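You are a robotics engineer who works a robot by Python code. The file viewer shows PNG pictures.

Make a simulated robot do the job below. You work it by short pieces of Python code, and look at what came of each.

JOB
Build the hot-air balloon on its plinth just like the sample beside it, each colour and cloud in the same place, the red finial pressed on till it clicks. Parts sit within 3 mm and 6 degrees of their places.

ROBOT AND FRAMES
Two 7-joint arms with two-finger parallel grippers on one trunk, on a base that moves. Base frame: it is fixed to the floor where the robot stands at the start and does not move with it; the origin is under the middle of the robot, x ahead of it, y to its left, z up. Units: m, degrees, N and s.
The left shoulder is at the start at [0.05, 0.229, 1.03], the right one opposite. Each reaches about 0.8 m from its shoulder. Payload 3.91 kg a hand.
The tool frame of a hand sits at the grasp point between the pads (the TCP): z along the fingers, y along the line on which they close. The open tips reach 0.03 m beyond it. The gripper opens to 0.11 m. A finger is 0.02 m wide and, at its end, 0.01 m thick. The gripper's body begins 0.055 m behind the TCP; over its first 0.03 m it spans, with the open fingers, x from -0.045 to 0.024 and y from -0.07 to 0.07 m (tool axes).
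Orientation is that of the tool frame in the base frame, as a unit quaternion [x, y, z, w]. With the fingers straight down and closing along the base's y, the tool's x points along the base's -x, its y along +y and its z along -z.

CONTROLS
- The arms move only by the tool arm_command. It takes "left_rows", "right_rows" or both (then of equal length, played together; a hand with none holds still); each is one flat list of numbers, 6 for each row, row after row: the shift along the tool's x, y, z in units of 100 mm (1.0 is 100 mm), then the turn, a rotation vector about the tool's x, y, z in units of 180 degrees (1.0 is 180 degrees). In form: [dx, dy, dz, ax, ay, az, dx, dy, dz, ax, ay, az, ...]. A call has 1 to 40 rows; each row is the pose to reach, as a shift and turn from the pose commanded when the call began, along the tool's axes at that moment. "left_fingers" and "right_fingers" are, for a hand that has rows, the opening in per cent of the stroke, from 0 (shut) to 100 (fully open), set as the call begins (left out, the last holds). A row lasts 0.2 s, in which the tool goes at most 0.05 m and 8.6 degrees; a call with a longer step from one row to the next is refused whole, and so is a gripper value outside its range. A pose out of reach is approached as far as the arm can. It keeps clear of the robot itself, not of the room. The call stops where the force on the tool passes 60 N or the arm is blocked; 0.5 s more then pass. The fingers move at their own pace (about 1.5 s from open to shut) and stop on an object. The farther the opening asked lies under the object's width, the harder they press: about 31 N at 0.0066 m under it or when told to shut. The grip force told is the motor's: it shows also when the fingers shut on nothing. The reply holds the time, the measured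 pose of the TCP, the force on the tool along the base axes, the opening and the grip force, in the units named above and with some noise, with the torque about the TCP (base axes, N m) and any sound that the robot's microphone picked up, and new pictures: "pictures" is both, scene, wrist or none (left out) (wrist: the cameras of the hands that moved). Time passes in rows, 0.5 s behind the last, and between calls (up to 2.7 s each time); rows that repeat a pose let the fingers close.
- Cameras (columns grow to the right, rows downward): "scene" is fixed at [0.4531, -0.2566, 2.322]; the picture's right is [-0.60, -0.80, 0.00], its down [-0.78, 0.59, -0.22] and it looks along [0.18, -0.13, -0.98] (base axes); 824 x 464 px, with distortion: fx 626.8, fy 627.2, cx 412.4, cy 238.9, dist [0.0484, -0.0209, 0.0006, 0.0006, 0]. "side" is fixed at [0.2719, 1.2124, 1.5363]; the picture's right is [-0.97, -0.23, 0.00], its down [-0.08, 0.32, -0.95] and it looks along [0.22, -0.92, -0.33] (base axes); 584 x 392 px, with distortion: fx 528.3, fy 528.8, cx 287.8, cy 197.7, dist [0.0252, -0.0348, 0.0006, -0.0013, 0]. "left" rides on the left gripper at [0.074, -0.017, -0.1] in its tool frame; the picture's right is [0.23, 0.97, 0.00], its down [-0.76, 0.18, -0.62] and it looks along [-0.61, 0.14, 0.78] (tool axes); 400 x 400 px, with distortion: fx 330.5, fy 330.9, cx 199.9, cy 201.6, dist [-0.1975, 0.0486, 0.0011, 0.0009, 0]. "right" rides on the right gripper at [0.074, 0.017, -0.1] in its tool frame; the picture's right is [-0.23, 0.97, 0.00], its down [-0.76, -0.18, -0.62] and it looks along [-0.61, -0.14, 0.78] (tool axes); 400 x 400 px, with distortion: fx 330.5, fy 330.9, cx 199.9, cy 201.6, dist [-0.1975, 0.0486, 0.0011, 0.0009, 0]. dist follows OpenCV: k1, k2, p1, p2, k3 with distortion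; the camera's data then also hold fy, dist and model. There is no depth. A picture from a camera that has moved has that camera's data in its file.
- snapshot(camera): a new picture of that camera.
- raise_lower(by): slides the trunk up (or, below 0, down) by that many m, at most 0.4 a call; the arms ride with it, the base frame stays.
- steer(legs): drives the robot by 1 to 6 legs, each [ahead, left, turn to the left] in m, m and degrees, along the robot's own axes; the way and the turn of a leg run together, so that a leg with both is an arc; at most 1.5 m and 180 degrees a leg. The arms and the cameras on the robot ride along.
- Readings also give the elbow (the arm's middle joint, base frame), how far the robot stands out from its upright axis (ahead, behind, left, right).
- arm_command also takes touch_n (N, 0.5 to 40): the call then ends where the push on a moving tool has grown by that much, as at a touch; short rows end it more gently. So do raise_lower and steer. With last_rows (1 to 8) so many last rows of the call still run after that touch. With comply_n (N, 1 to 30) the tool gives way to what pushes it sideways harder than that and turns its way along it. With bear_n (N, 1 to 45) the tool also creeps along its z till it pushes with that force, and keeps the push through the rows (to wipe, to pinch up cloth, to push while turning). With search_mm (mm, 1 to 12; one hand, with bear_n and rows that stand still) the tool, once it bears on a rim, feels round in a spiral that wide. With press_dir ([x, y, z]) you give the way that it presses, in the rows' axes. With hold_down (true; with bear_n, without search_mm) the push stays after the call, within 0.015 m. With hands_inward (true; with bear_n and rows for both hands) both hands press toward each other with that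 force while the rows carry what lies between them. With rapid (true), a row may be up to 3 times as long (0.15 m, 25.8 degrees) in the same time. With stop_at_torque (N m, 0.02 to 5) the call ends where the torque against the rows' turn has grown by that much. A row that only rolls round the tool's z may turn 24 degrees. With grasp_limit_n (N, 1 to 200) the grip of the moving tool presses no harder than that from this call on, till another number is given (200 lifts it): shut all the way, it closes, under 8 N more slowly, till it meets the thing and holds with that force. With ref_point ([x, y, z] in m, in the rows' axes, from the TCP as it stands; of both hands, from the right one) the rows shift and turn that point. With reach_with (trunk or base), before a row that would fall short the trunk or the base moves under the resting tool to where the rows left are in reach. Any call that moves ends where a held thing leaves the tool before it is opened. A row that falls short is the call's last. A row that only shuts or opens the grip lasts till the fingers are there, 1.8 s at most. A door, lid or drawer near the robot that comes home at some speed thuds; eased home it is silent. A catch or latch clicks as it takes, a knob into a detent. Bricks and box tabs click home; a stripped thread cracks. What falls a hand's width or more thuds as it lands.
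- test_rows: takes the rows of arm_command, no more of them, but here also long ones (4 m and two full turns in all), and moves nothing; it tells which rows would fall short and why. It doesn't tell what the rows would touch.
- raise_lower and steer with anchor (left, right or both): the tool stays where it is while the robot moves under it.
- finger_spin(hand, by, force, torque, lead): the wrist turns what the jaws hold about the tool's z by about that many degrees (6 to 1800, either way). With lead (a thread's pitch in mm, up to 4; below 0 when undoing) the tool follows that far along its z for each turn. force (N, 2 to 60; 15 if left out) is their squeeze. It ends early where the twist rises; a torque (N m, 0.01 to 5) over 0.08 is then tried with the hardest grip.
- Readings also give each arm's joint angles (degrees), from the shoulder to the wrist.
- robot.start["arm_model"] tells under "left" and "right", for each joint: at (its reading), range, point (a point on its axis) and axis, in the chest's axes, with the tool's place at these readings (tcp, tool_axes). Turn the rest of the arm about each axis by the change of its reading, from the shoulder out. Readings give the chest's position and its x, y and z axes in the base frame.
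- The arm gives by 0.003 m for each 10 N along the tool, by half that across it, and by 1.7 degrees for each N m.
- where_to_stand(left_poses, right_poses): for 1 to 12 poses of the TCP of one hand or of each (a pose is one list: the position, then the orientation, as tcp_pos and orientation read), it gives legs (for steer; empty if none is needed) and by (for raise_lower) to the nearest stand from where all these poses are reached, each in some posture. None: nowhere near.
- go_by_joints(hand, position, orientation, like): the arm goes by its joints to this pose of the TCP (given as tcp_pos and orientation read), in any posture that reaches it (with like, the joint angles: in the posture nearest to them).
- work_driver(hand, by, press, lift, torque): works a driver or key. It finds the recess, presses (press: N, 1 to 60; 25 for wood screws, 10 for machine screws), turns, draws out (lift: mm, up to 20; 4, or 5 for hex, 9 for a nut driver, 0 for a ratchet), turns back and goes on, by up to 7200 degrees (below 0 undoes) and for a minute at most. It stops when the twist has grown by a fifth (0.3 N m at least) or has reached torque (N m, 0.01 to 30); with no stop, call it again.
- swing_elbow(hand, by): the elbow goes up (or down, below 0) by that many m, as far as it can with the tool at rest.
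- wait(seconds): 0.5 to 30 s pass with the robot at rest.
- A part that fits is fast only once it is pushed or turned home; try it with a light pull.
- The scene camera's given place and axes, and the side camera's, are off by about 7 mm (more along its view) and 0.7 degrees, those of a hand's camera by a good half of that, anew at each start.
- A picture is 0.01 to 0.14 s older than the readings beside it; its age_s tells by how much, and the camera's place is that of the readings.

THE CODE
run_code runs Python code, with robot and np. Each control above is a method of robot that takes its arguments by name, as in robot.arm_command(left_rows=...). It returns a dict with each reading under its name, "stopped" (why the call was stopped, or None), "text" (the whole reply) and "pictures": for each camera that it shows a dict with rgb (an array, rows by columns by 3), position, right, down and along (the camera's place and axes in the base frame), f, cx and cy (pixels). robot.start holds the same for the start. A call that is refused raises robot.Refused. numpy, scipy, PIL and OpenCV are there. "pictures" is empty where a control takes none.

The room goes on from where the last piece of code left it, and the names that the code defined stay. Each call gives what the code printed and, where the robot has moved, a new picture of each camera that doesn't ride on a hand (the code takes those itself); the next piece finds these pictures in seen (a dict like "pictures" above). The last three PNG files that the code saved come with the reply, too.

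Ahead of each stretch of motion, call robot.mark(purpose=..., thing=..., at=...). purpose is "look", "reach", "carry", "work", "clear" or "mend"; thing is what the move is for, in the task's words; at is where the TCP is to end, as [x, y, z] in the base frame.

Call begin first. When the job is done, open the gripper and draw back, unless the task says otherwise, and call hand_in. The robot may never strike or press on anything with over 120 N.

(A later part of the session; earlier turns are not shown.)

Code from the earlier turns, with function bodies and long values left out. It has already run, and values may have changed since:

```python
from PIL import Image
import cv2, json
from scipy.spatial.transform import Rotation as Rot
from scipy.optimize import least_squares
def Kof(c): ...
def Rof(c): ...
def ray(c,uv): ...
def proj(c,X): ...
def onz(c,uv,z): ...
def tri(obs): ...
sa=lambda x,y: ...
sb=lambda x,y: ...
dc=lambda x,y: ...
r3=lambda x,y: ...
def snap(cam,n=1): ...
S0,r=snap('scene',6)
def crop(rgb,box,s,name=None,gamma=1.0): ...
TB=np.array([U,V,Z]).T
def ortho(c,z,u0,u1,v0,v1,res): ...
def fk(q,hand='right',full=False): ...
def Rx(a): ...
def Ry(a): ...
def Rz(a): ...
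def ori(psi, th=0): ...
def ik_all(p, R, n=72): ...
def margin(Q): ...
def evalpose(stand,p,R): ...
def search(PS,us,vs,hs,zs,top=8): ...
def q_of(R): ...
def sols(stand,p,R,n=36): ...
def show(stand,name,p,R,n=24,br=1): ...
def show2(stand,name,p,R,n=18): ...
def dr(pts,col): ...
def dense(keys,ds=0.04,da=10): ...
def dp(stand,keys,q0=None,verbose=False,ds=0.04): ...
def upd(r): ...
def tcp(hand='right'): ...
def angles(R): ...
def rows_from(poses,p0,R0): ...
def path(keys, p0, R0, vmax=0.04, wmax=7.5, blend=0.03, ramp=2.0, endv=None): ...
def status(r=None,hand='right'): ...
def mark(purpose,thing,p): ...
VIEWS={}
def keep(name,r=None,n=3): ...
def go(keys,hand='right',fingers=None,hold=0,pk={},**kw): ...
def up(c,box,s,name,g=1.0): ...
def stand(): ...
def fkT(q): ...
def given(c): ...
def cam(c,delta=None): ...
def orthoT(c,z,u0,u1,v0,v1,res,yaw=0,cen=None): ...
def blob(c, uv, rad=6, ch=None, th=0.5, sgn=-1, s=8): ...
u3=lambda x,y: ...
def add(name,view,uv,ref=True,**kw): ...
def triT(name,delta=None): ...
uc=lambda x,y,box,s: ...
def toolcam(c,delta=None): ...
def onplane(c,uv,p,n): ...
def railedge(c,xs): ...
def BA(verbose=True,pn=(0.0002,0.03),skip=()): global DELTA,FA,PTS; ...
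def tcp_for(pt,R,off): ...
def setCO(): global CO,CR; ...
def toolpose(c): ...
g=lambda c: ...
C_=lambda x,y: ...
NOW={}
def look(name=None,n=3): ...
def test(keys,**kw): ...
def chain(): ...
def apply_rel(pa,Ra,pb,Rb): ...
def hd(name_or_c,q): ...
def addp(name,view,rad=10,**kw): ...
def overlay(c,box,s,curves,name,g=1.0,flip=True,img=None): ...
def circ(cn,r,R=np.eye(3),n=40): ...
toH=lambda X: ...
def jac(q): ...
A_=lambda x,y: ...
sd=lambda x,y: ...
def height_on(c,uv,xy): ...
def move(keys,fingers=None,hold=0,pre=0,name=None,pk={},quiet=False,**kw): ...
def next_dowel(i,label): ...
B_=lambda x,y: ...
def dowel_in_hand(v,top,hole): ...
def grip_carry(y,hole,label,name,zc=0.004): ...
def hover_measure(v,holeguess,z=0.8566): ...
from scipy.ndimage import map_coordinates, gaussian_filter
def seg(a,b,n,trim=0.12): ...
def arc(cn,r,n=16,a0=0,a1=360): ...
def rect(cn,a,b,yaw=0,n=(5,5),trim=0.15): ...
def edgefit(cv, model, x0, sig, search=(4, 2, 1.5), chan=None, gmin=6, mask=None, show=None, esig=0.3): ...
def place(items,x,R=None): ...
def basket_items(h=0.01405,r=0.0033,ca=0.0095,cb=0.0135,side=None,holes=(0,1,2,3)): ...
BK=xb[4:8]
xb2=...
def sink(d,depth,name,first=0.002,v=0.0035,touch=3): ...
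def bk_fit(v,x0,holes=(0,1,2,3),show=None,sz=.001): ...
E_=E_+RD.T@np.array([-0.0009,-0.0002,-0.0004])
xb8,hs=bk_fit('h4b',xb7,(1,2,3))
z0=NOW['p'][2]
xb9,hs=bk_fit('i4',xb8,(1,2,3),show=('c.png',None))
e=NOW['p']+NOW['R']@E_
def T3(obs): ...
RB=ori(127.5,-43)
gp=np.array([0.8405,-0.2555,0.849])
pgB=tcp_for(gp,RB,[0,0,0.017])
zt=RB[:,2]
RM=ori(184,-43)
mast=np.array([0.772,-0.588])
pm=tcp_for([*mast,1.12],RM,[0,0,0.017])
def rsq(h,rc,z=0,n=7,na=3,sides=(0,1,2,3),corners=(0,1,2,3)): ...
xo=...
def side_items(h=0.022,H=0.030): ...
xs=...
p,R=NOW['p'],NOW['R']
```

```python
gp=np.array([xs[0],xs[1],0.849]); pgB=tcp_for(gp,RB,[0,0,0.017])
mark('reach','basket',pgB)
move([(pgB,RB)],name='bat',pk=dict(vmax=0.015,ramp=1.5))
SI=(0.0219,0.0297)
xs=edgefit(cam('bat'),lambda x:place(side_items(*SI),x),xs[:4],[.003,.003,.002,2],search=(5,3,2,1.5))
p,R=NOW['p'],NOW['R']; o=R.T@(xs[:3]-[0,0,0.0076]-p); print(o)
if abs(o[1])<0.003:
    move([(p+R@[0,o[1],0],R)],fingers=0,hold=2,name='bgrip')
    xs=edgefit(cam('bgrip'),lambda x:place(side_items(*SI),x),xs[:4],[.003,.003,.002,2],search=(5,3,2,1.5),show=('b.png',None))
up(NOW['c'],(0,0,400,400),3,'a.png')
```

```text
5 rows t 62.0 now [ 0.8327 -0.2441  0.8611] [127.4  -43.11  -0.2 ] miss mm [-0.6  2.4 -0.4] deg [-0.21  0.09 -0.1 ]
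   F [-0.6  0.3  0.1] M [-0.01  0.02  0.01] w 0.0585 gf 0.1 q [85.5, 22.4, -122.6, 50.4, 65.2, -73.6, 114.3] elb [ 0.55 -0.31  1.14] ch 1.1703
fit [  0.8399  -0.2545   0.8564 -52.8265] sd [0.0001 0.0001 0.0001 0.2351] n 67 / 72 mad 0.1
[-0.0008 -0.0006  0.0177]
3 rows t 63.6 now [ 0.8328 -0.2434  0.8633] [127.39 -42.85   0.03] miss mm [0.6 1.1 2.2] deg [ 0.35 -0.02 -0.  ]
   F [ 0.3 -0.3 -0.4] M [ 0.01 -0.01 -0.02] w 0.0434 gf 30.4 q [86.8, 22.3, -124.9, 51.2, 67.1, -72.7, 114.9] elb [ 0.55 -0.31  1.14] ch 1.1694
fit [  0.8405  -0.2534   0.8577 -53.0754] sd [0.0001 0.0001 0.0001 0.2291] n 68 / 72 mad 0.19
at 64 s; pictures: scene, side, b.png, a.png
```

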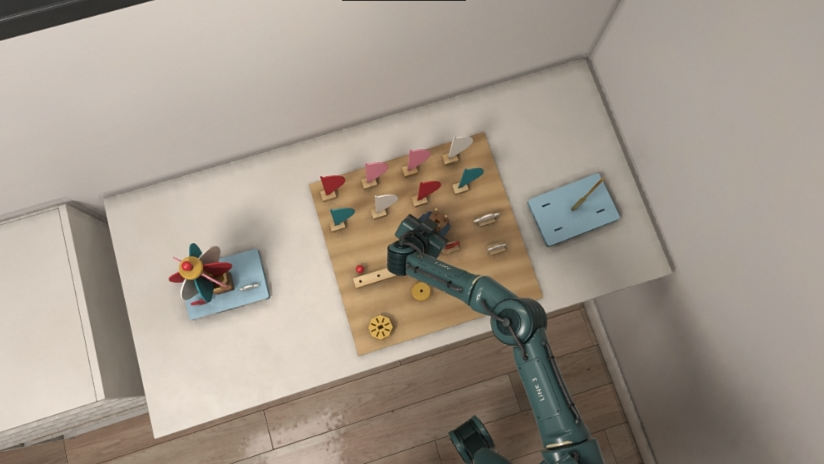

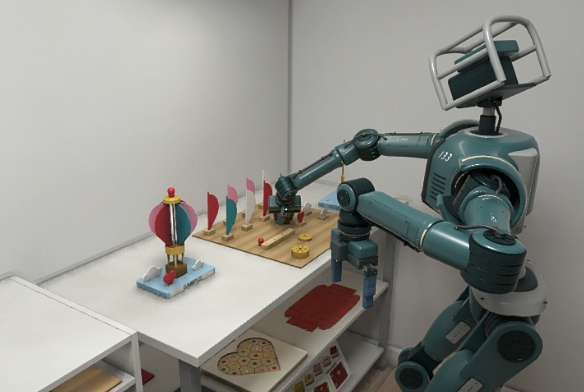

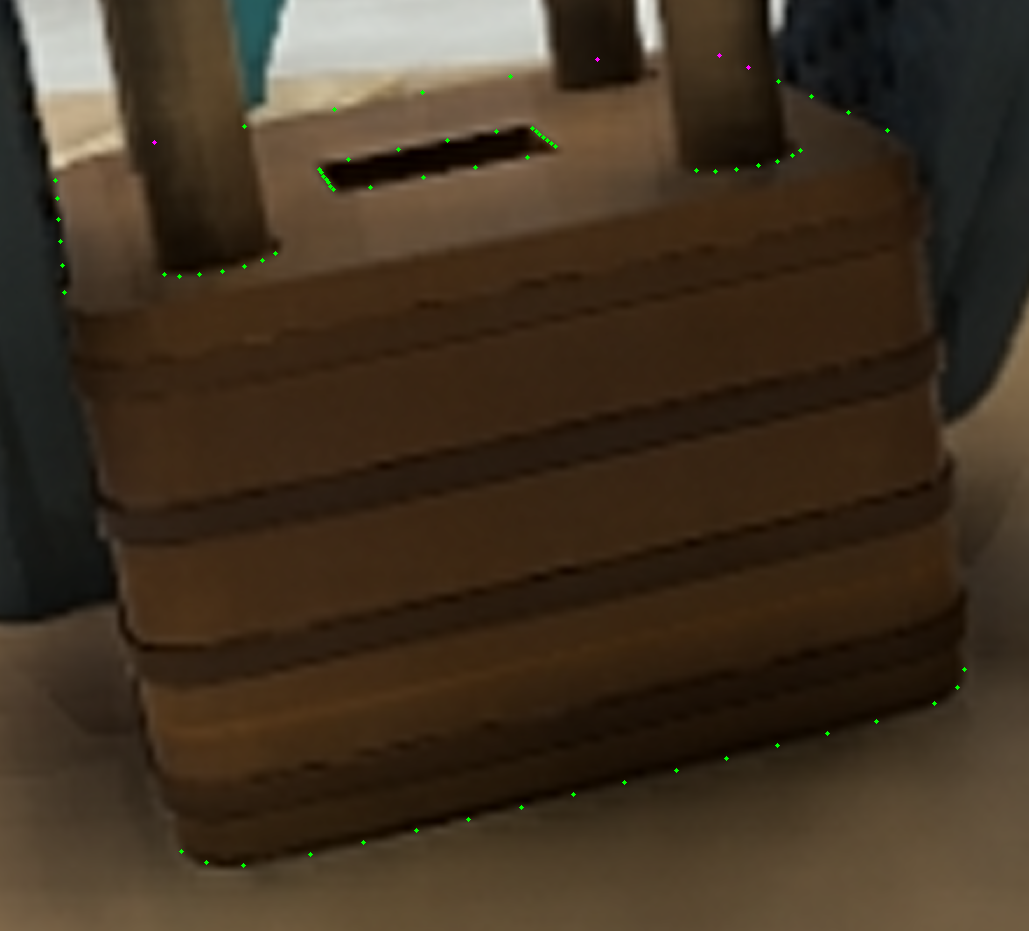

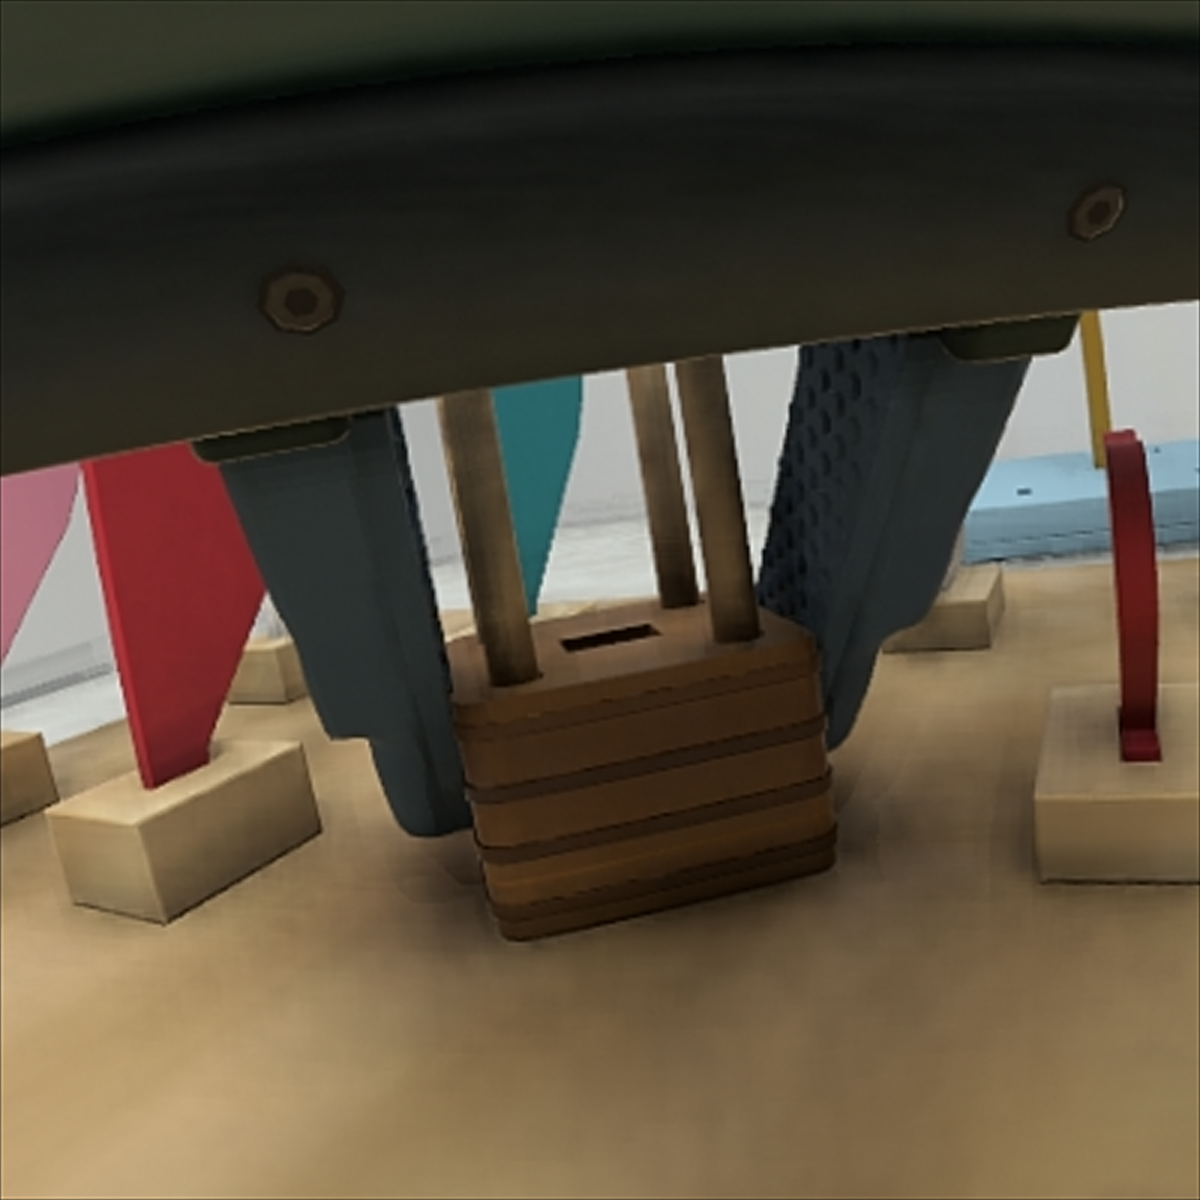

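```python
cv=cam('standA')
for nm,a in (('H',(201,406)),('S',(22,414)),('mast',(121,457))): print(nm,onz(cv,r3(*a),0.8425))
print('mast foot',*T3([('standA',r3(121,457)),('bpre',u3(1065,553)),('bat',u3(1097,466))][:2]))
print('slot S',*T3([('standA',r3(22,414)),('bpre',u3(1116,530))]))
print('slot H',*T3([('standA',r3(201,406)),('raised',r3(56,556)),('bpre',u3(1153,569))]))
S0t=dict(S0); S0t.update(position=TB.T@S0['position'],right=TB.T@S0['right'],down=TB.T@S0['down'],along=TB.T@S0['along'])
sp=lambda x,y:np.array([520+x/12-.5,165+y/12-.5])
sl={n:onz(S0t,sp(*a),0.8425) for n,a in (('B',(312,480)),('H',(460,769)),('S',(966,552)),('m',(648,522)))}; print(sl)
print('mast top z',height_on(S0t,sp(990,168),sl['m'][:2]),'shoulder',height_on(S0t,sp(765,405),sl['m'][:2]))
def camat(p,R):
    e=toolcam('standA'); e.update(position=p+R@e['position'],right=R@e['right'],down=R@e['down'],along=R@e['along']); return e
pB,RBg=toolpose('bgrip'); BH=RBg.T@(xs[:3]-pB); print('basket top centre in tool',BH)
for b,psi in (((0.78,-0.47,1.12),135),((0.80,-0.46,1.12),140),((0.74,-0.47,1.12),150),((0.70,-0.47,1.13),150),((0.78,-0.44,1.06),145)):
    R=ori(psi,-43); p=np.array(b)-R@BH; cv=camat(p,R)
    print(b,psi,cv['position'],[np.round(1200-3*proj(cv,[0.772,-0.588,z])) for z in (1.085,1.04,0.93,0.843)])
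```

```text
H [ 0.7367 -0.5269  0.8425]
S [ 0.7484 -0.6386  0.8425]
mast [ 0.7735 -0.5808  0.8425]
mast foot [ 0.7751 -0.5819  0.8407] [array([-0. ,  0.2]), array([-0.3, -0.1])]
slot S [ 0.7509 -0.6407  0.8399] [array([-0.1,  0.5]), array([-0.5, -0.3])]
slot H [ 0.7389 -0.5293  0.8399] [array([-0.7,  0.4]), array([0.5, 0.3]), array([-1. , -0.4])]
{'B': array([ 0.819 , -0.5249,  0.8425]), 'H': array([ 0.7531, -0.5326,  0.8425]), 'S': array([ 0.7653, -0.6457,  0.8425]), 'm': array([ 0.7904, -0.5868,  0.8425])}
mast top z 1.0733649957287559 shoulder 0.9285076692793293
basket top centre in tool [-0.0055  0.      0.0126]
(0.78, -0.47, 1.12) 135 [ 0.7028 -0.3646  1.1467] [array([941., 655.]), array([955., 831.]), array([ 970., 1178.]), array([ 971., 1380.])]
(0.8, -0.46, 1.12) 140 [ 0.7139 -0.3617  1.1467] [array([1079.,  645.]), array([1088.,  826.]), array([1084., 1184.]), array([1075., 1393.])]
(0.74, -0.47, 1.12) 150 [ 0.6381 -0.3881  1.1467] [array([912., 650.]), array([928., 821.]), array([ 946., 1163.]), array([ 950., 1362.])]
(0.7, -0.47, 1.13) 150 [ 0.5981 -0.3881  1.1567] [array([791., 677.]), array([809., 829.]), array([ 840., 1139.]), array([ 854., 1324.])]
(0.78, -0.44, 1.06) 145 [ 0.6856 -0.3496  1.0867] [array([1046.,  380.]), array([1065.,  565.]), array([1081.,  963.]), array([1076., 1204.])]
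at 64 s; pictures: none, as the robot has not moved
```

```python
p,R=NOW['p'],NOW['R']; Rw=ori(149,-43); pw=np.array([0.752,-0.468,1.122])-Rw@BH
print([np.round(1200-3*proj(camat(pw,Rw),[0.775,-0.582,z])) for z in (1.08,0.93)])
keys=[(p+[0,0,0.07],RB),(p+[-0.025,-0.03,0.17],ori(132,-43)),(pw,Rw)]
test(keys)
mark('carry','basket onto the mast',np.array([0.775,-0.582,0.871])-ori(184,-43)@BH)
move(keys,name='bway',pk=dict(vmax=0.032,blend=0.04,ramp=3))
up(NOW['c'],(0,0,400,400),3,'a.png')
```

```text
[array([930., 685.]), array([ 958., 1186.])]
12 rows: every row is in reach
16 rows t 67.1 now [ 0.7412 -0.4623  1.1271] [148.93 -42.77   0.12] miss mm [ 0.  -0.8 -0.5] deg [ 0.22  0.13 -0.07]
   F [ 0.7  0.  -1. ] M [ 0.01 -0.01  0.02] w 0.0434 gf 30.5 q [130.5, 80.3, -118.0, 103.0, 58.6, -86.0, 70.3] elb [ 0.4  -0.58  1.21] ch 1.1707
at 67 s; pictures: scene, side, a.png
```

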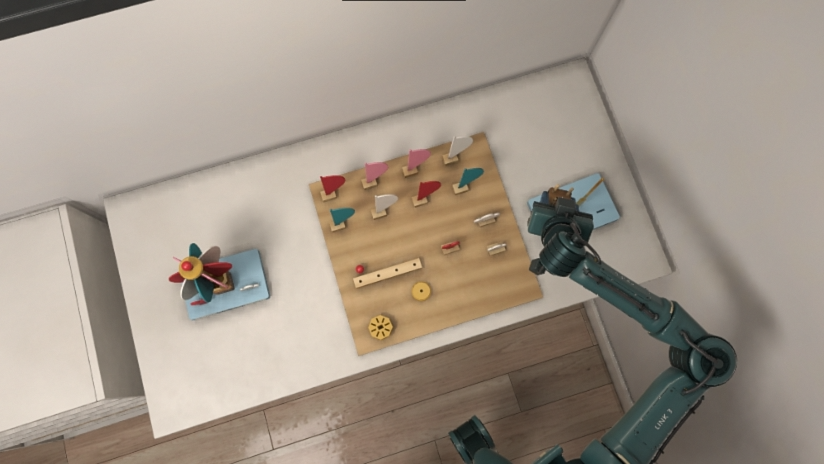

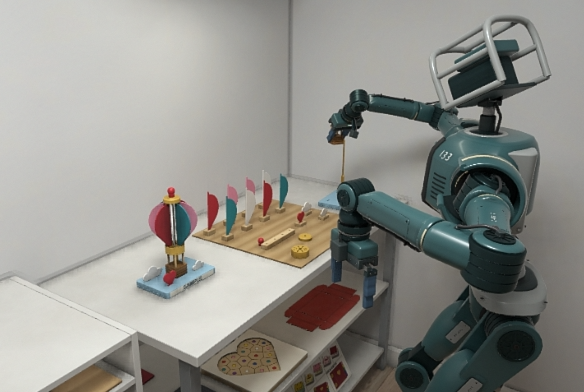

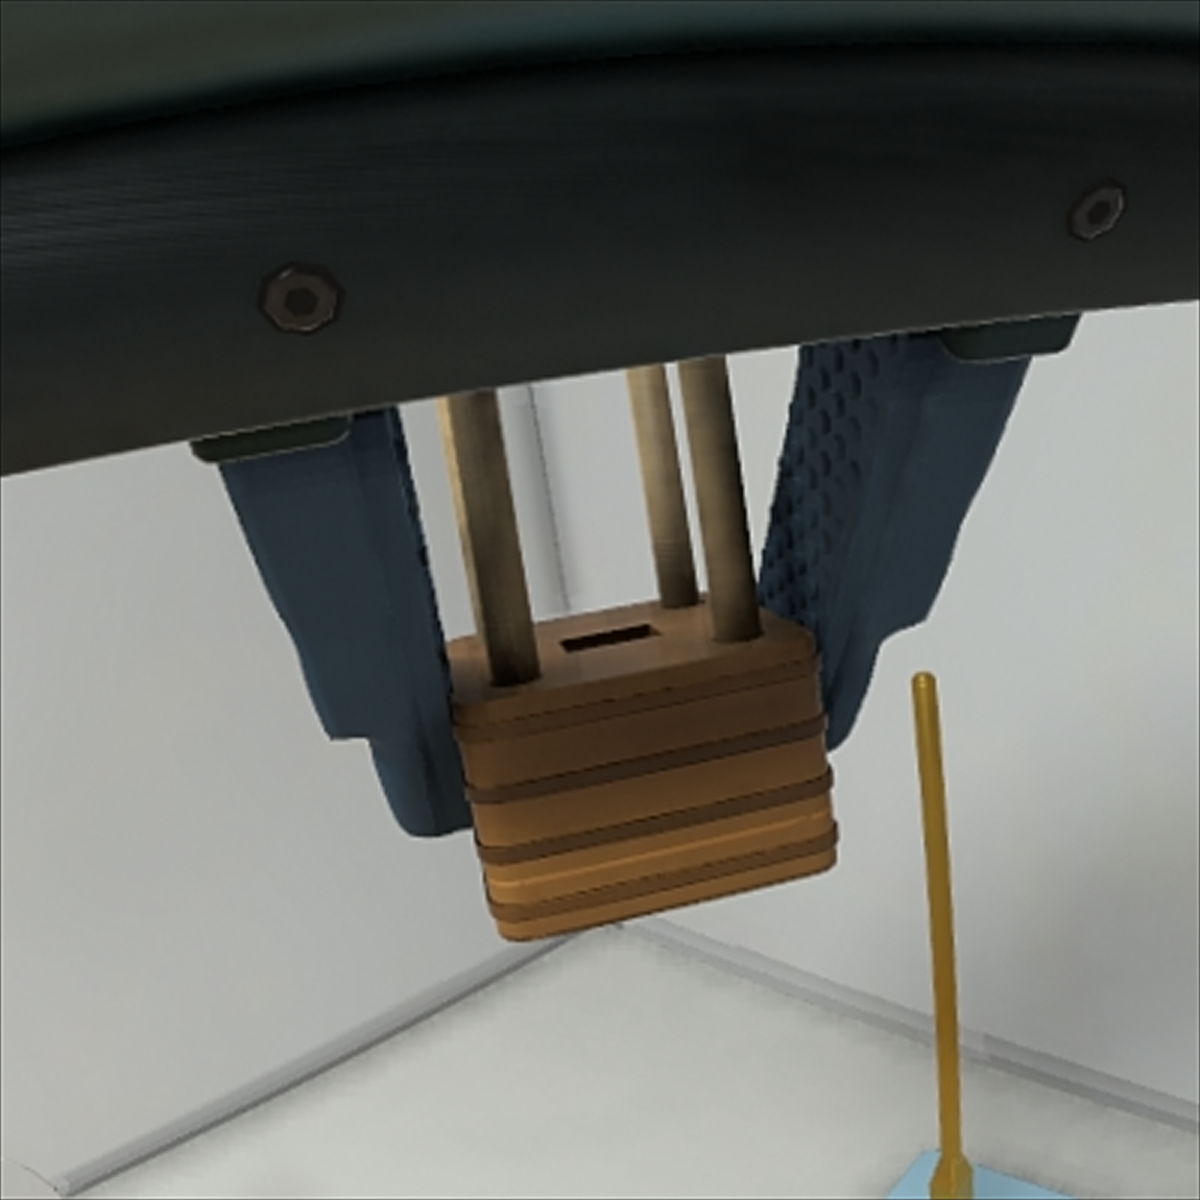

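```python
def cyl_items(cv,u,v,r,z0,z1,n=12):
    d=np.array([u,v,0])-np.array([*cv['position'][:2],0]); d/=np.linalg.norm(d); s=np.array([-d[1],d[0],0])
    return [(*seg(np.array([u,v,z0])+k*r*s,np.array([u,v,z1])+k*r*s,n,0),0) for k in (1,-1)]
def mast_bearing(v,u0,v0,z0,z1,r0=0.003,show=None,search=(4,2,1.5)):
    cv=cam(v); o=cv['position'][:2]; d=np.array([u0,v0])-o; D=np.linalg.norm(d); d/=D; s=np.array([-d[1],d[0]])
    x=edgefit(cv,lambda x:cyl_items(cv,*(np.array([u0,v0])+s*x[0]),x[1],z0,z1),[0,r0],[0.003,0.0007],chan=(0.5,0.5,-1),search=search,show=show)
    pt=np.array([u0,v0])+s*x[0]; print(v,'through',pt,'azimuth',np.degrees(np.arctan2(d[1],d[0])).round(1),'dist',D.round(3),'r',x[1].round(5)); return pt,s
MB={}
MB['bway']=mast_bearing('bway',0.775,-0.582,1.0,1.07,show=('a.png',None))
mast_bearing('bway',0.775,-0.582,0.94,1.0)
MB['standA']=mast_bearing('standA',0.775,-0.582,0.94,0.975)
MB['bpre']=mast_bearing('bpre',0.775,-0.582,0.85,0.875,r0=0.0045)
MB['bgrip']=mast_bearing('bgrip',0.775,-0.582,0.86,0.895,r0=0.0045)
def cross(keys):
    A=np.array([MB[k][1] for k in keys]); b=np.array([MB[k][1]@MB[k][0] for k in keys]); x=np.linalg.lstsq(A,b,rcond=None)[0]; print(x,'res mm',np.round((A@x-b)*1000,2)); return x
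mast=cross(list(MB))
print('top z',height_on(cam('bway'),u3(922,672),mast))
def plinth_items(a=0.13,b=0.19,sides=(0,1,2,3),z=0):
    it=rect(np.array([0,0,z]),a,b,n=(10,14),trim=0.12); return [(*it[i],0) for i in sides]
xp=edgefit(S0t,lambda x:place(plinth_items(*x[4:6]),x),[0.791,-0.587,0.8425,4,0.12,0.19],[.005,.005,0,2,.01,.01],chan=(-1,0,1),show=('b.png',8))
up(VIEWS['bway'],(65,0,115,40),20,'c.png')
```

```text
fit [0.0008 0.0028] sd [0.0001 0.0001] n 24 / 24 mad 0.1
bway through [ 0.7756 -0.5816] azimuth -57.9 dist 0.232 r 0.00278
fit [0.0009 0.0027] sd [0.0001 0.0001] n 24 / 24 mad 0.09
bway through [ 0.7758 -0.5815] azimuth -57.9 dist 0.232 r 0.00275
fit [0.0006 0.0026] sd [0.0001 0.0001] n 24 / 24 mad 0.0
standA through [ 0.7754 -0.5815] azimuth -39.5 dist 0.393 r 0.00264
fit [0.0004 0.0038] sd [0.0001 0.0001] n 24 / 24 mad 0.09
bpre through [ 0.7754 -0.582 ] azimuth -87.9 dist 0.465 r 0.00381
fit [-0.0001  0.0039] sd [0.0001 0.0001] n 24 / 24 mad 0.1
bgrip through [ 0.7749 -0.582 ] azimuth -90.4 dist 0.443 r 0.0039
[ 0.7752 -0.5812] res mm [-0.18  0.13 -0.21  0.27]
top z 1.0823681301940082
fit [ 0.791  -0.587   0.8425  4.      0.12    0.19  ] sd [0.005 0.005 0.    2.    0.01  0.01 ] n 0 / 48 mad nan
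at 67 s; pictures: a.png, b.png, c.png
```

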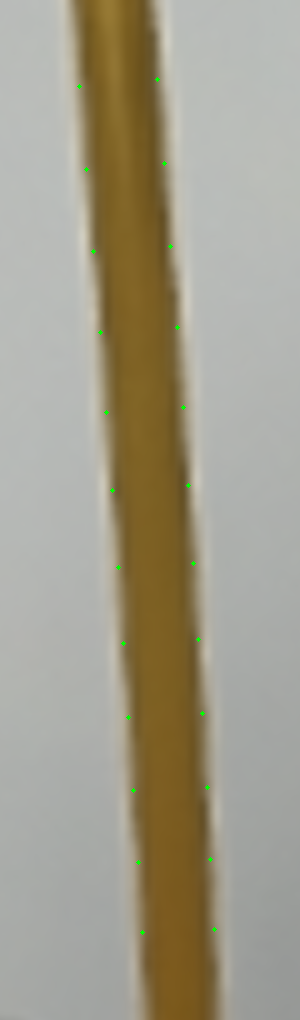

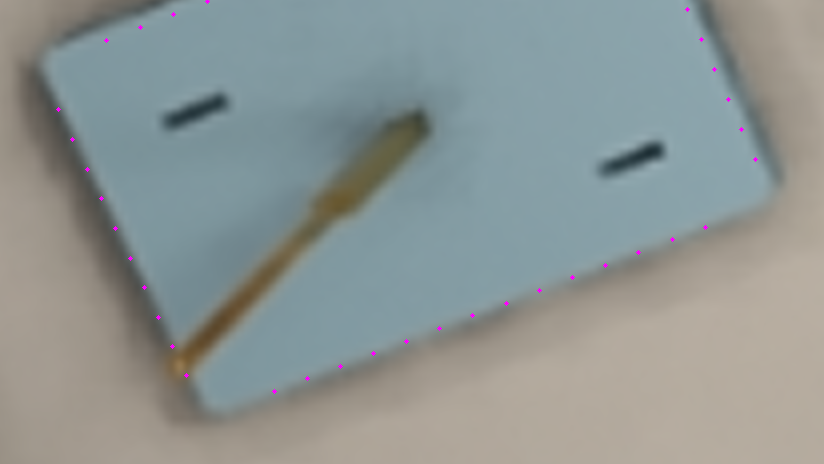

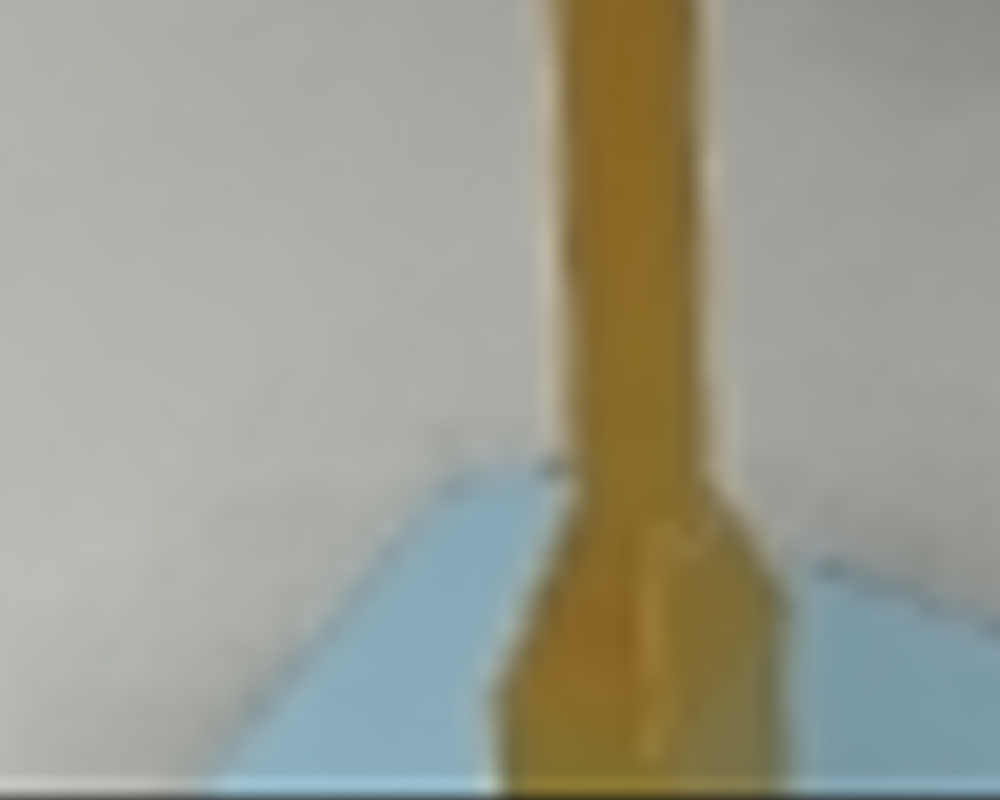

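```python
import inspect
def edgefit(cv,model,x0,sig,search=(4,2,1.5),chan=None,gmin=6,mask=None,show=None,esig=0.3,quiet=False):
    img=np.asarray(cv['rgb'],np.float32); g=img.mean(2) if chan is None else (chan(img) if callable(chan) else img@np.array(chan,np.float32))
    from scipy.ndimage import spline_filter
    g=spline_filter(g,3,mode='nearest'); WH=np.array(g.shape[::-1])
    x0=np.array(x0,float); x=x0.copy(); sig=np.array(sig,float); free=sig>0
    def pts(x):
        m=model(x); return np.vstack([a[0] for a in m]),np.vstack([a[1] for a in m]),np.concatenate([np.full(len(a[0]),a[2]) for a in m])
    for k in search:
        X,T,pol=pts(x); p=proj(cv,X); t=proj(cv,X+T*1e-4)-p; t/=np.linalg.norm(t,axis=1,keepdims=True); nr=np.c_[-t[:,1],t[:,0]]
        s=np.arange(-k-0.5,k+0.51,0.05); prof=0
        for dt in (-0.5,0,0.5):
            Q=p[:,None]+nr[:,None]*s[None,:,None]+dt*t[:,None]; prof=prof+map_coordinates(g,[Q[...,1],Q[...,0]],order=3,mode='nearest',prefilter=False)/3
        d=prof[:,20:]-prof[:,:-20]; sm=(s[20:]+s[:-20])/2
        d=np.where(pol[:,None]==0,np.abs(d),d*pol[:,None])
        i=d.argmax(1); gm=d.max(1); off=sm[i]; ok=(gm>gmin)&(np.abs(off)<k-0.03)&(p>2).all(1)&(p<WH-3).all(1)
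        if mask is not None: ok&=mask(p,X)
        tgt=p+nr*off[:,None]; xc=x.copy()
        def res(y):
            xx=xc.copy(); xx[free]=xc[free]+y*sig[free]
            return np.r_[((proj(cv,pts(xx)[0])-tgt)*nr).sum(1)[ok]/esig,((xx-x0)[free])/sig[free]]
        sol=least_squares(res,np.zeros(free.sum()),loss='cauchy',f_scale=max(1.0,k*0.8),jac=lambda y:np.array([(res(y+e)-res(y-e))/2e-3 for e in np.eye(len(y))*1e-3]).T); x[free]=xc[free]+sol.x*sig[free]
    e=sol.fun[:ok.sum()]*esig; sd=np.zeros(len(x)); sd[free]=np.sqrt(np.diag(np.linalg.pinv(sol.jac.T@sol.jac)))*sig[free]
    if not quiet: print('fit',' '.join('%.5g'%a for a in x),'| sd',' '.join('%.1g'%a for a in sd),'n',ok.sum(),'/',len(ok),'mad',np.round(np.median(np.abs(e)),2))
    if show:
        name,s_=show[:2]; p=proj(cv,pts(x)[0]); lo=np.maximum(np.floor(p.min(0))-8,0).astype(int); hi=np.minimum(np.ceil(p.max(0))+8,WH).astype(int)
        if s_ is None: s_=max(2,min(14,int(900/(hi-lo).max())))
        o=crop(img,(*lo,*hi),s_).copy()
        for a,k_ in zip(p,ok): cv2.circle(o,tuple(np.round(((a+.5-lo)*s_-.5)).astype(int)),2,(0,255,0) if k_ else (255,0,255),-1)
        Image.fromarray(o[::-1,::-1]).save(name)
    return x
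xp=edgefit(S0t,lambda x:place(plinth_items(*x[4:6]),x),[0.791,-0.587,0.8415,4,0.12,0.19],[.005,.005,0,2,.01,.01],chan=(-1,0,1))
xbd=edgefit(S0t,lambda x:place(plinth_items(*x[4:6],sides=(0,1,2)),x),[0.829,-0.216,0.827,0,0.445,0.462],[.005,.005,0,2,.01,.01],chan=(-1,0,1))
cv=cam('standA')
xbd2=edgefit(cv,lambda x:place([(*seg([0,0.02,0],[0,0.4,0],20,0),0),(*seg([0.02,0,0],[0.4,0,0],20,0),0)],x),[*onz(cv,r3(355,147),0.827),0],[.005,.005,0,2],chan=(-1,0,1))
def slot_items(c,a=0.005,b=0.02): return [(*s_,1) for s_ in rect(np.array(c),a,b,n=(2,6))]
xp2=edgefit(cv,lambda x:place([(*seg([-0.06,-0.05,0],[-0.06,0.085,0],16,0),0),(*seg([-0.05,0.095,0],[0.05,0.095,0],12,0),0),(*seg([0.06,0.04,0],[0.06,0.085,0],6,0),0)],x),[0.775,-0.581,0.8415,4],[.005,.005,0,2],chan=(-1,0,1),show=('a.png',None))
```

```text
fit 0.78862 -0.58434 0.8415 4.2028 0.12627 0.19578 | sd 0.0001 0.0002 0 0.2 0.0003 0.0004 n 47 / 48 mad 0.05
fit 0.8297 -0.21471 0.827 0.10362 0.44359 0.4609 | sd 0.004 0.0002 0 0.07 0.007 0.0003 n 34 / 34 mad 0.05
fit 0.59416 -0.44033 0.827 0.020067 | sd 0.0002 0.0002 0 0.04 n 40 / 40 mad 0.05
fit 0.7709 -0.57443 0.8415 3.9559 | sd 0.0002 0.0002 0 0.2 n 29 / 34 mad 0.11
at 67 s; pictures: a.png
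```

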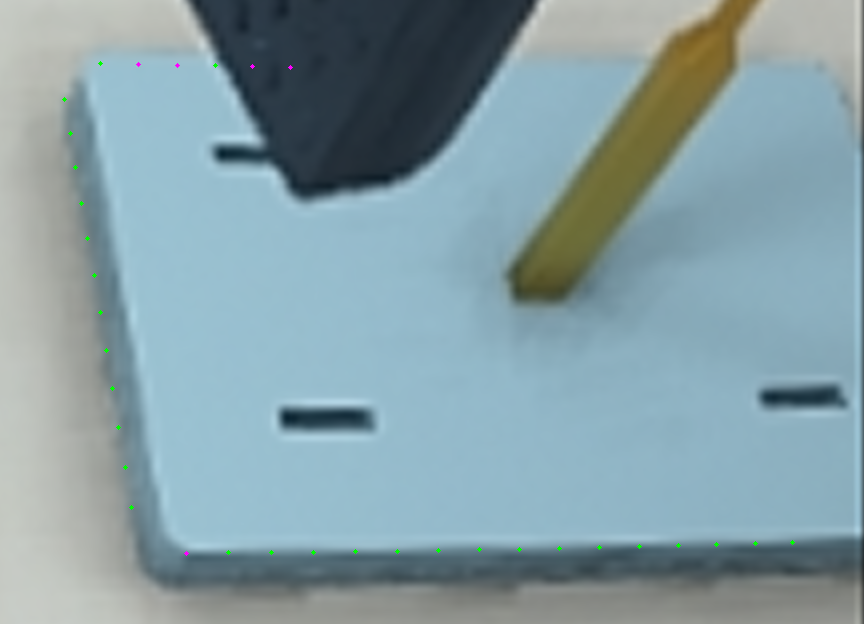

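```python
def R6(x): return Rz(x[3])@Ry(x[4])@Rx(x[5])
def inhand(v,items,guess_t,guess_R,show=None,**kw):
    p,R=toolpose(v); c0=p+R@guess_t; R0=R@guess_R
    x=edgefit(cam(v),lambda x:place(items,x,R0@R6(x)),[*c0,0,0,0],[.002,.002,.002,1,1,1],show=show,**kw)
    return R.T@(x[:3]-p),R.T@R0@R6(x)
BR0=ori(180,-43).T
BH,BR=inhand('bway',side_items(*SI),BH,BR0,show=('a.png',None)); print(BH,np.round(Rot.from_matrix(BR0.T@BR).as_euler('ZYX',degrees=True),2))
PY=4.1; RM=ori(180+PY,-43); mast3=lambda z:np.array([mast[0],mast[1],z])
ph=mast3(1.0815+0.0297+0.007)-RM@BH
keys=[(ph+[-0.004,0.012,0.016],ori(181,-43)),(ph,RM)]
test(keys+[(ph-[0,0,0.248],RM)])
move(keys,name='bhov',pk=dict(vmax=0.02,wmax=6,blend=0.012,ramp=2.5))
up(NOW['c'],(0,0,400,400),3,'b.png')
```

```text
fit 0.75189 -0.46866 1.1215 -0.20388 0.094758 0.17923 | sd 0.0001 0.0001 5e-05 0.3 0.1 0.1 n 66 / 72 mad 0.12
[-0.0054  0.0001  0.0125] [-0.2   0.09  0.18]
13 rows: every row is in reach
9 rows t 69.4 now [ 0.7637 -0.5832  1.1224] [184.37 -43.18   0.06] miss mm [ 1.  -1.  -1.3] deg [ 0.07 -0.17  0.27]
   F [ 0.8 -0.2  0.2] M [-0.    0.01  0.  ] w 0.0434 gf 30.2 q [131.3, 93.2, -111.7, 80.1, 83.1, -65.8, 1.8] elb [ 0.35 -0.6   1.17] ch 1.1707
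at 69 s; pictures: scene, side, a.png, b.png
```

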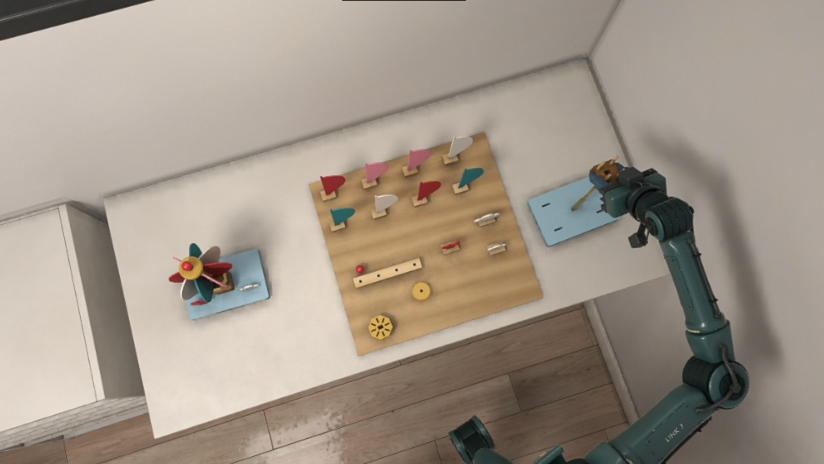

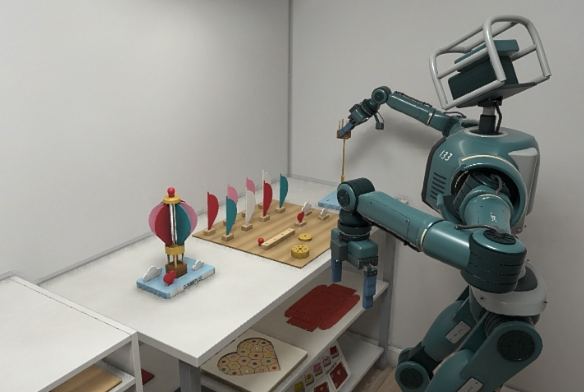

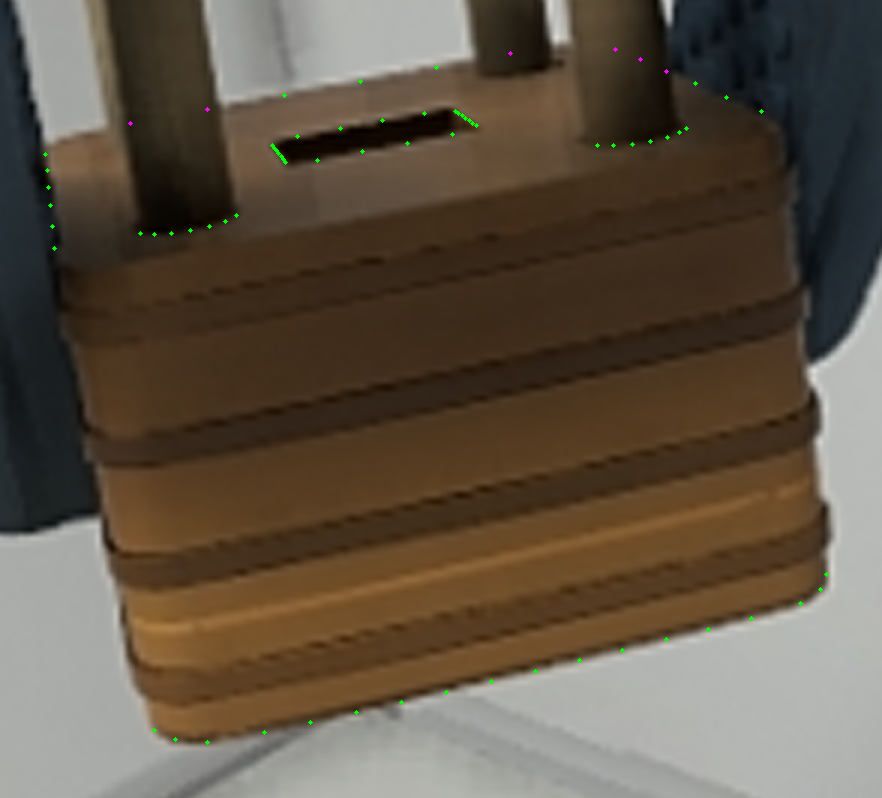

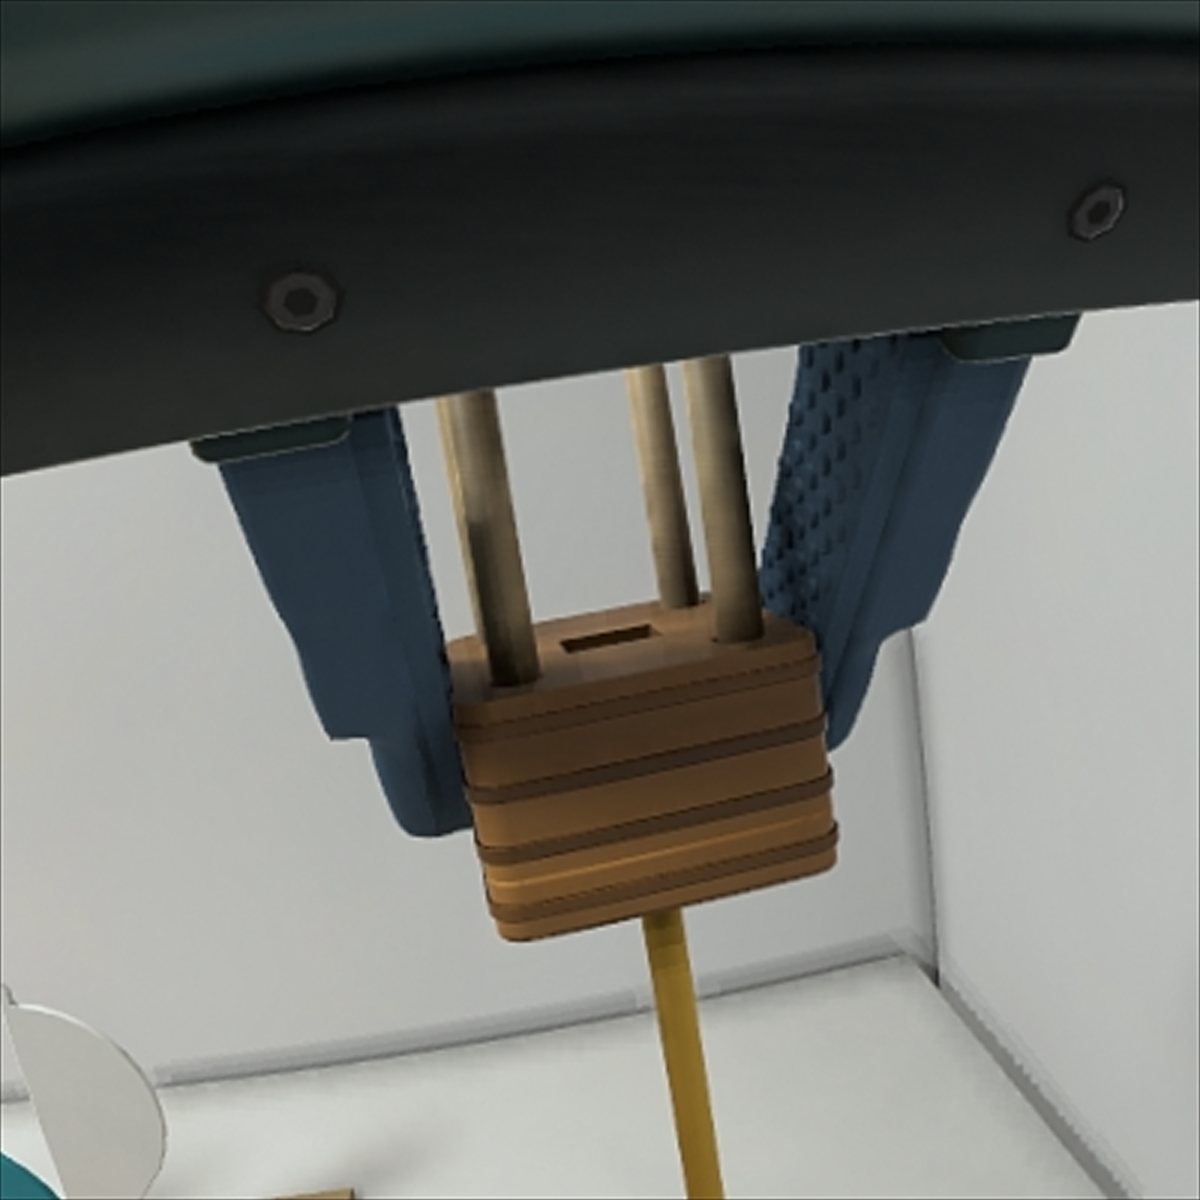

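```python
MB['bhov']=mast_bearing('bhov',*mast,1.025,1.072)
mast=cross(list(MB))
p,R=NOW['p'],NOW['R']; b=p+R@(BH+BR@[0,0,-0.0297]); print('hole mouth',b)
loc=MB['bhov'][0]; d=np.array([mast[0]-b[0],loc[1]-b[1],0]); print(d)
if np.abs(d).max()<0.003:
    r=move([(p+d-[0,0,0.004],R),(p+d-[0,0,0.142],RM)],name='bmid',pk=dict(vmax=0.005,blend=0,ramp=1.5),touch_n=3)
    up(NOW['c'],(0,0,400,400),3,'b.png')
```

```text
fit -0.0018776 0.0028319 | sd 3e-05 3e-05 n 23 / 24 mad 0.1
bhov through [ 0.7751 -0.5831] azimuth -4.0 dist 0.13 r 0.00283
[ 0.7755 -0.5824] res mm [-0.51 -0.56  0.11  0.64  0.71]
hole mouth [ 0.7762 -0.582   1.0872]
[-0.0007 -0.0011  0.    ]
30 rows t 75.9 now [ 0.7625 -0.5852  0.9806] [183.93 -42.81  -0.3 ] miss mm [-0.6 -0.9  0.2] deg [-0.31  0.17 -0.17]
   F [-0.8 -0.6 -0.3] M [ 0.   -0.01  0.  ] w 0.0434 gf 30.6 q [119.0, 96.1, -125.2, 82.2, 84.7, -40.5, 4.3] elb [ 0.33 -0.61  1.15] ch 1.1726
at 76 s; pictures: scene, side, b.png
```

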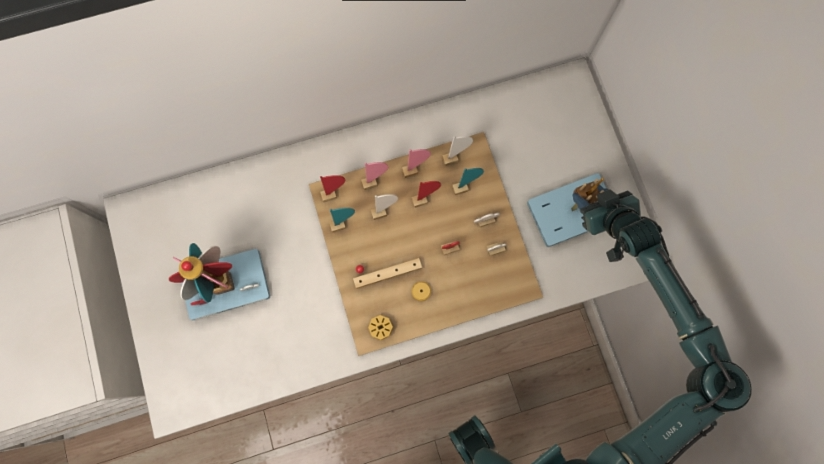

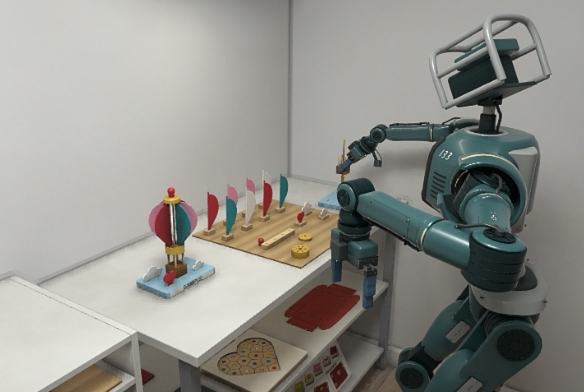

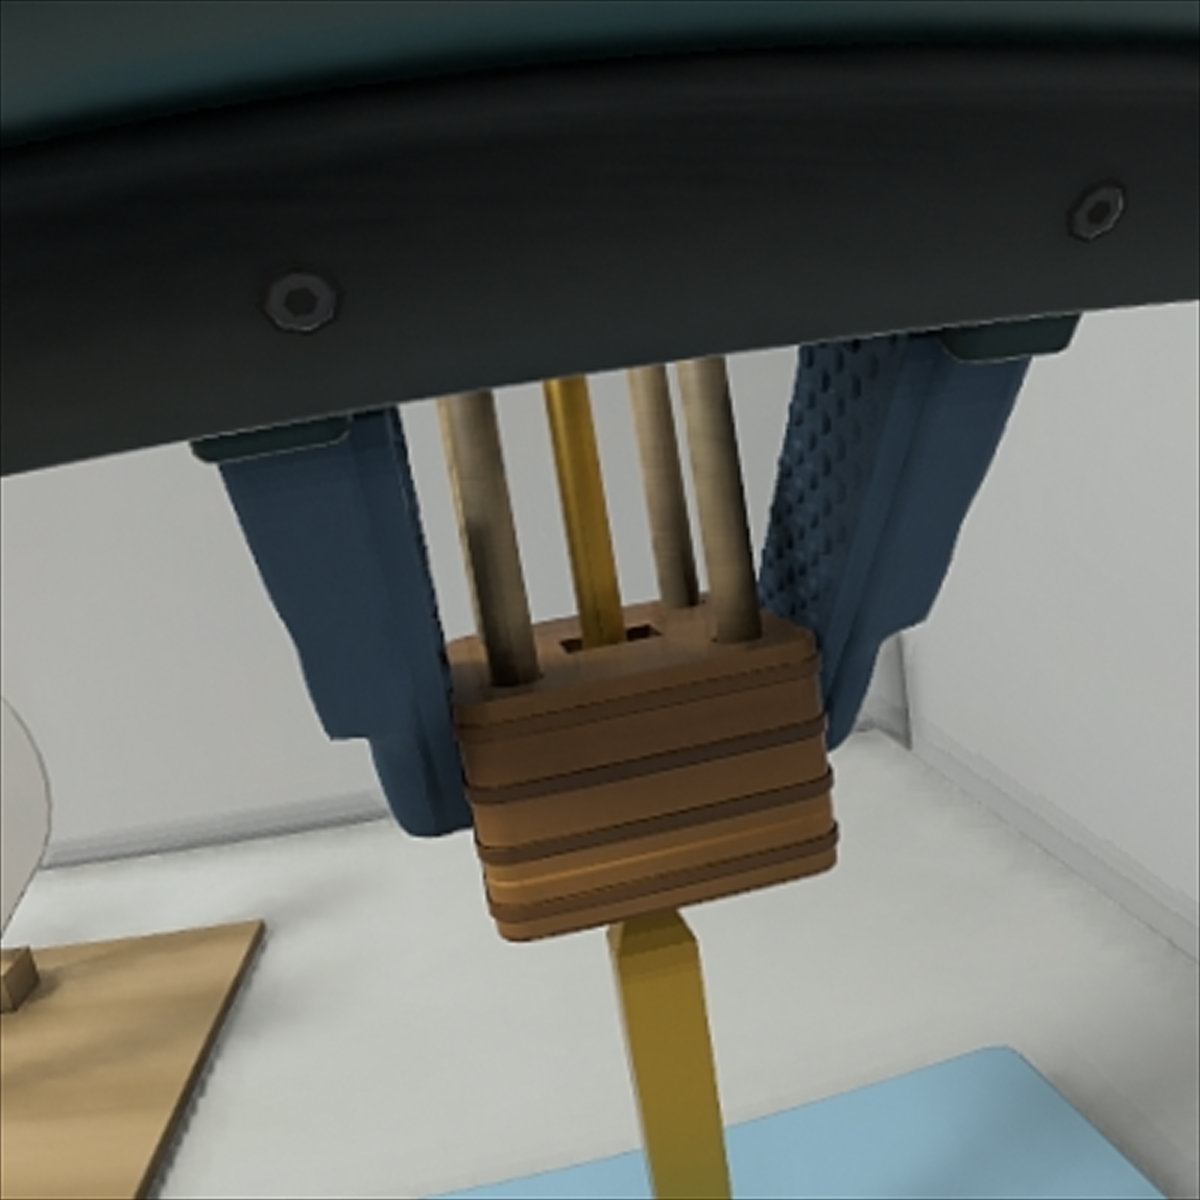

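```python
def post_items(a,b,z0,z1,corners=((1,1),(-1,-1))):
    return [(*seg([s*a/2,t*b/2,z0],[s*a/2,t*b/2,z1],12,0),0) for s,t in corners]
def post_fit(v,z0,z1,show=None,a=0.008,b=0.012,sb=0.001,su=0):
    return edgefit(cam(v),lambda x:place(post_items(a,x[4],z0,z1),x),[*mast,0,PY,b],[su,.003,0,0,sb],chan=(0.5,0.5,-1),show=show,search=(6,3,1.5))
x=post_fit('bmid',0.875,0.92,show=('a.png',None))
mb=mast_bearing('bmid',*mast,0.98,1.005)
p,R=NOW['p'],NOW['R']; b=p+R@(BH+BR@[0,0,-0.0297]); print('hole mouth',b,'top',p+R@BH)
cv=cam('bmid'); bt=p+R@BH
overlay(cv,(170,172,225,200),20,[(np.array([[1,1,0],[1,-1,0],[-1,-1,0],[-1,1,0]])*[BK[2]/2,BK[3]/2,0]@(R@BR).T+bt,(0,255,0),True),(circ([mast[0],mb[0][1],bt[2]],0.0028),(0,0,255),True)],'b.png',g=0.7)
```

```text
fit 0.77554 -0.58386 0 4.1 0.011175 | sd 0 3e-05 0 0 7e-05 n 20 / 24 mad 0.05
fit -0.0012647 0.0028026 | sd 3e-05 3e-05 n 24 / 24 mad 0.05
bmid through [ 0.7754 -0.5836] azimuth -4.1 dist 0.131 r 0.0028
hole mouth [ 0.7747 -0.5843  0.9453] top [ 0.7749 -0.5843  0.975 ]
at 76 s; pictures: a.png, b.png
```

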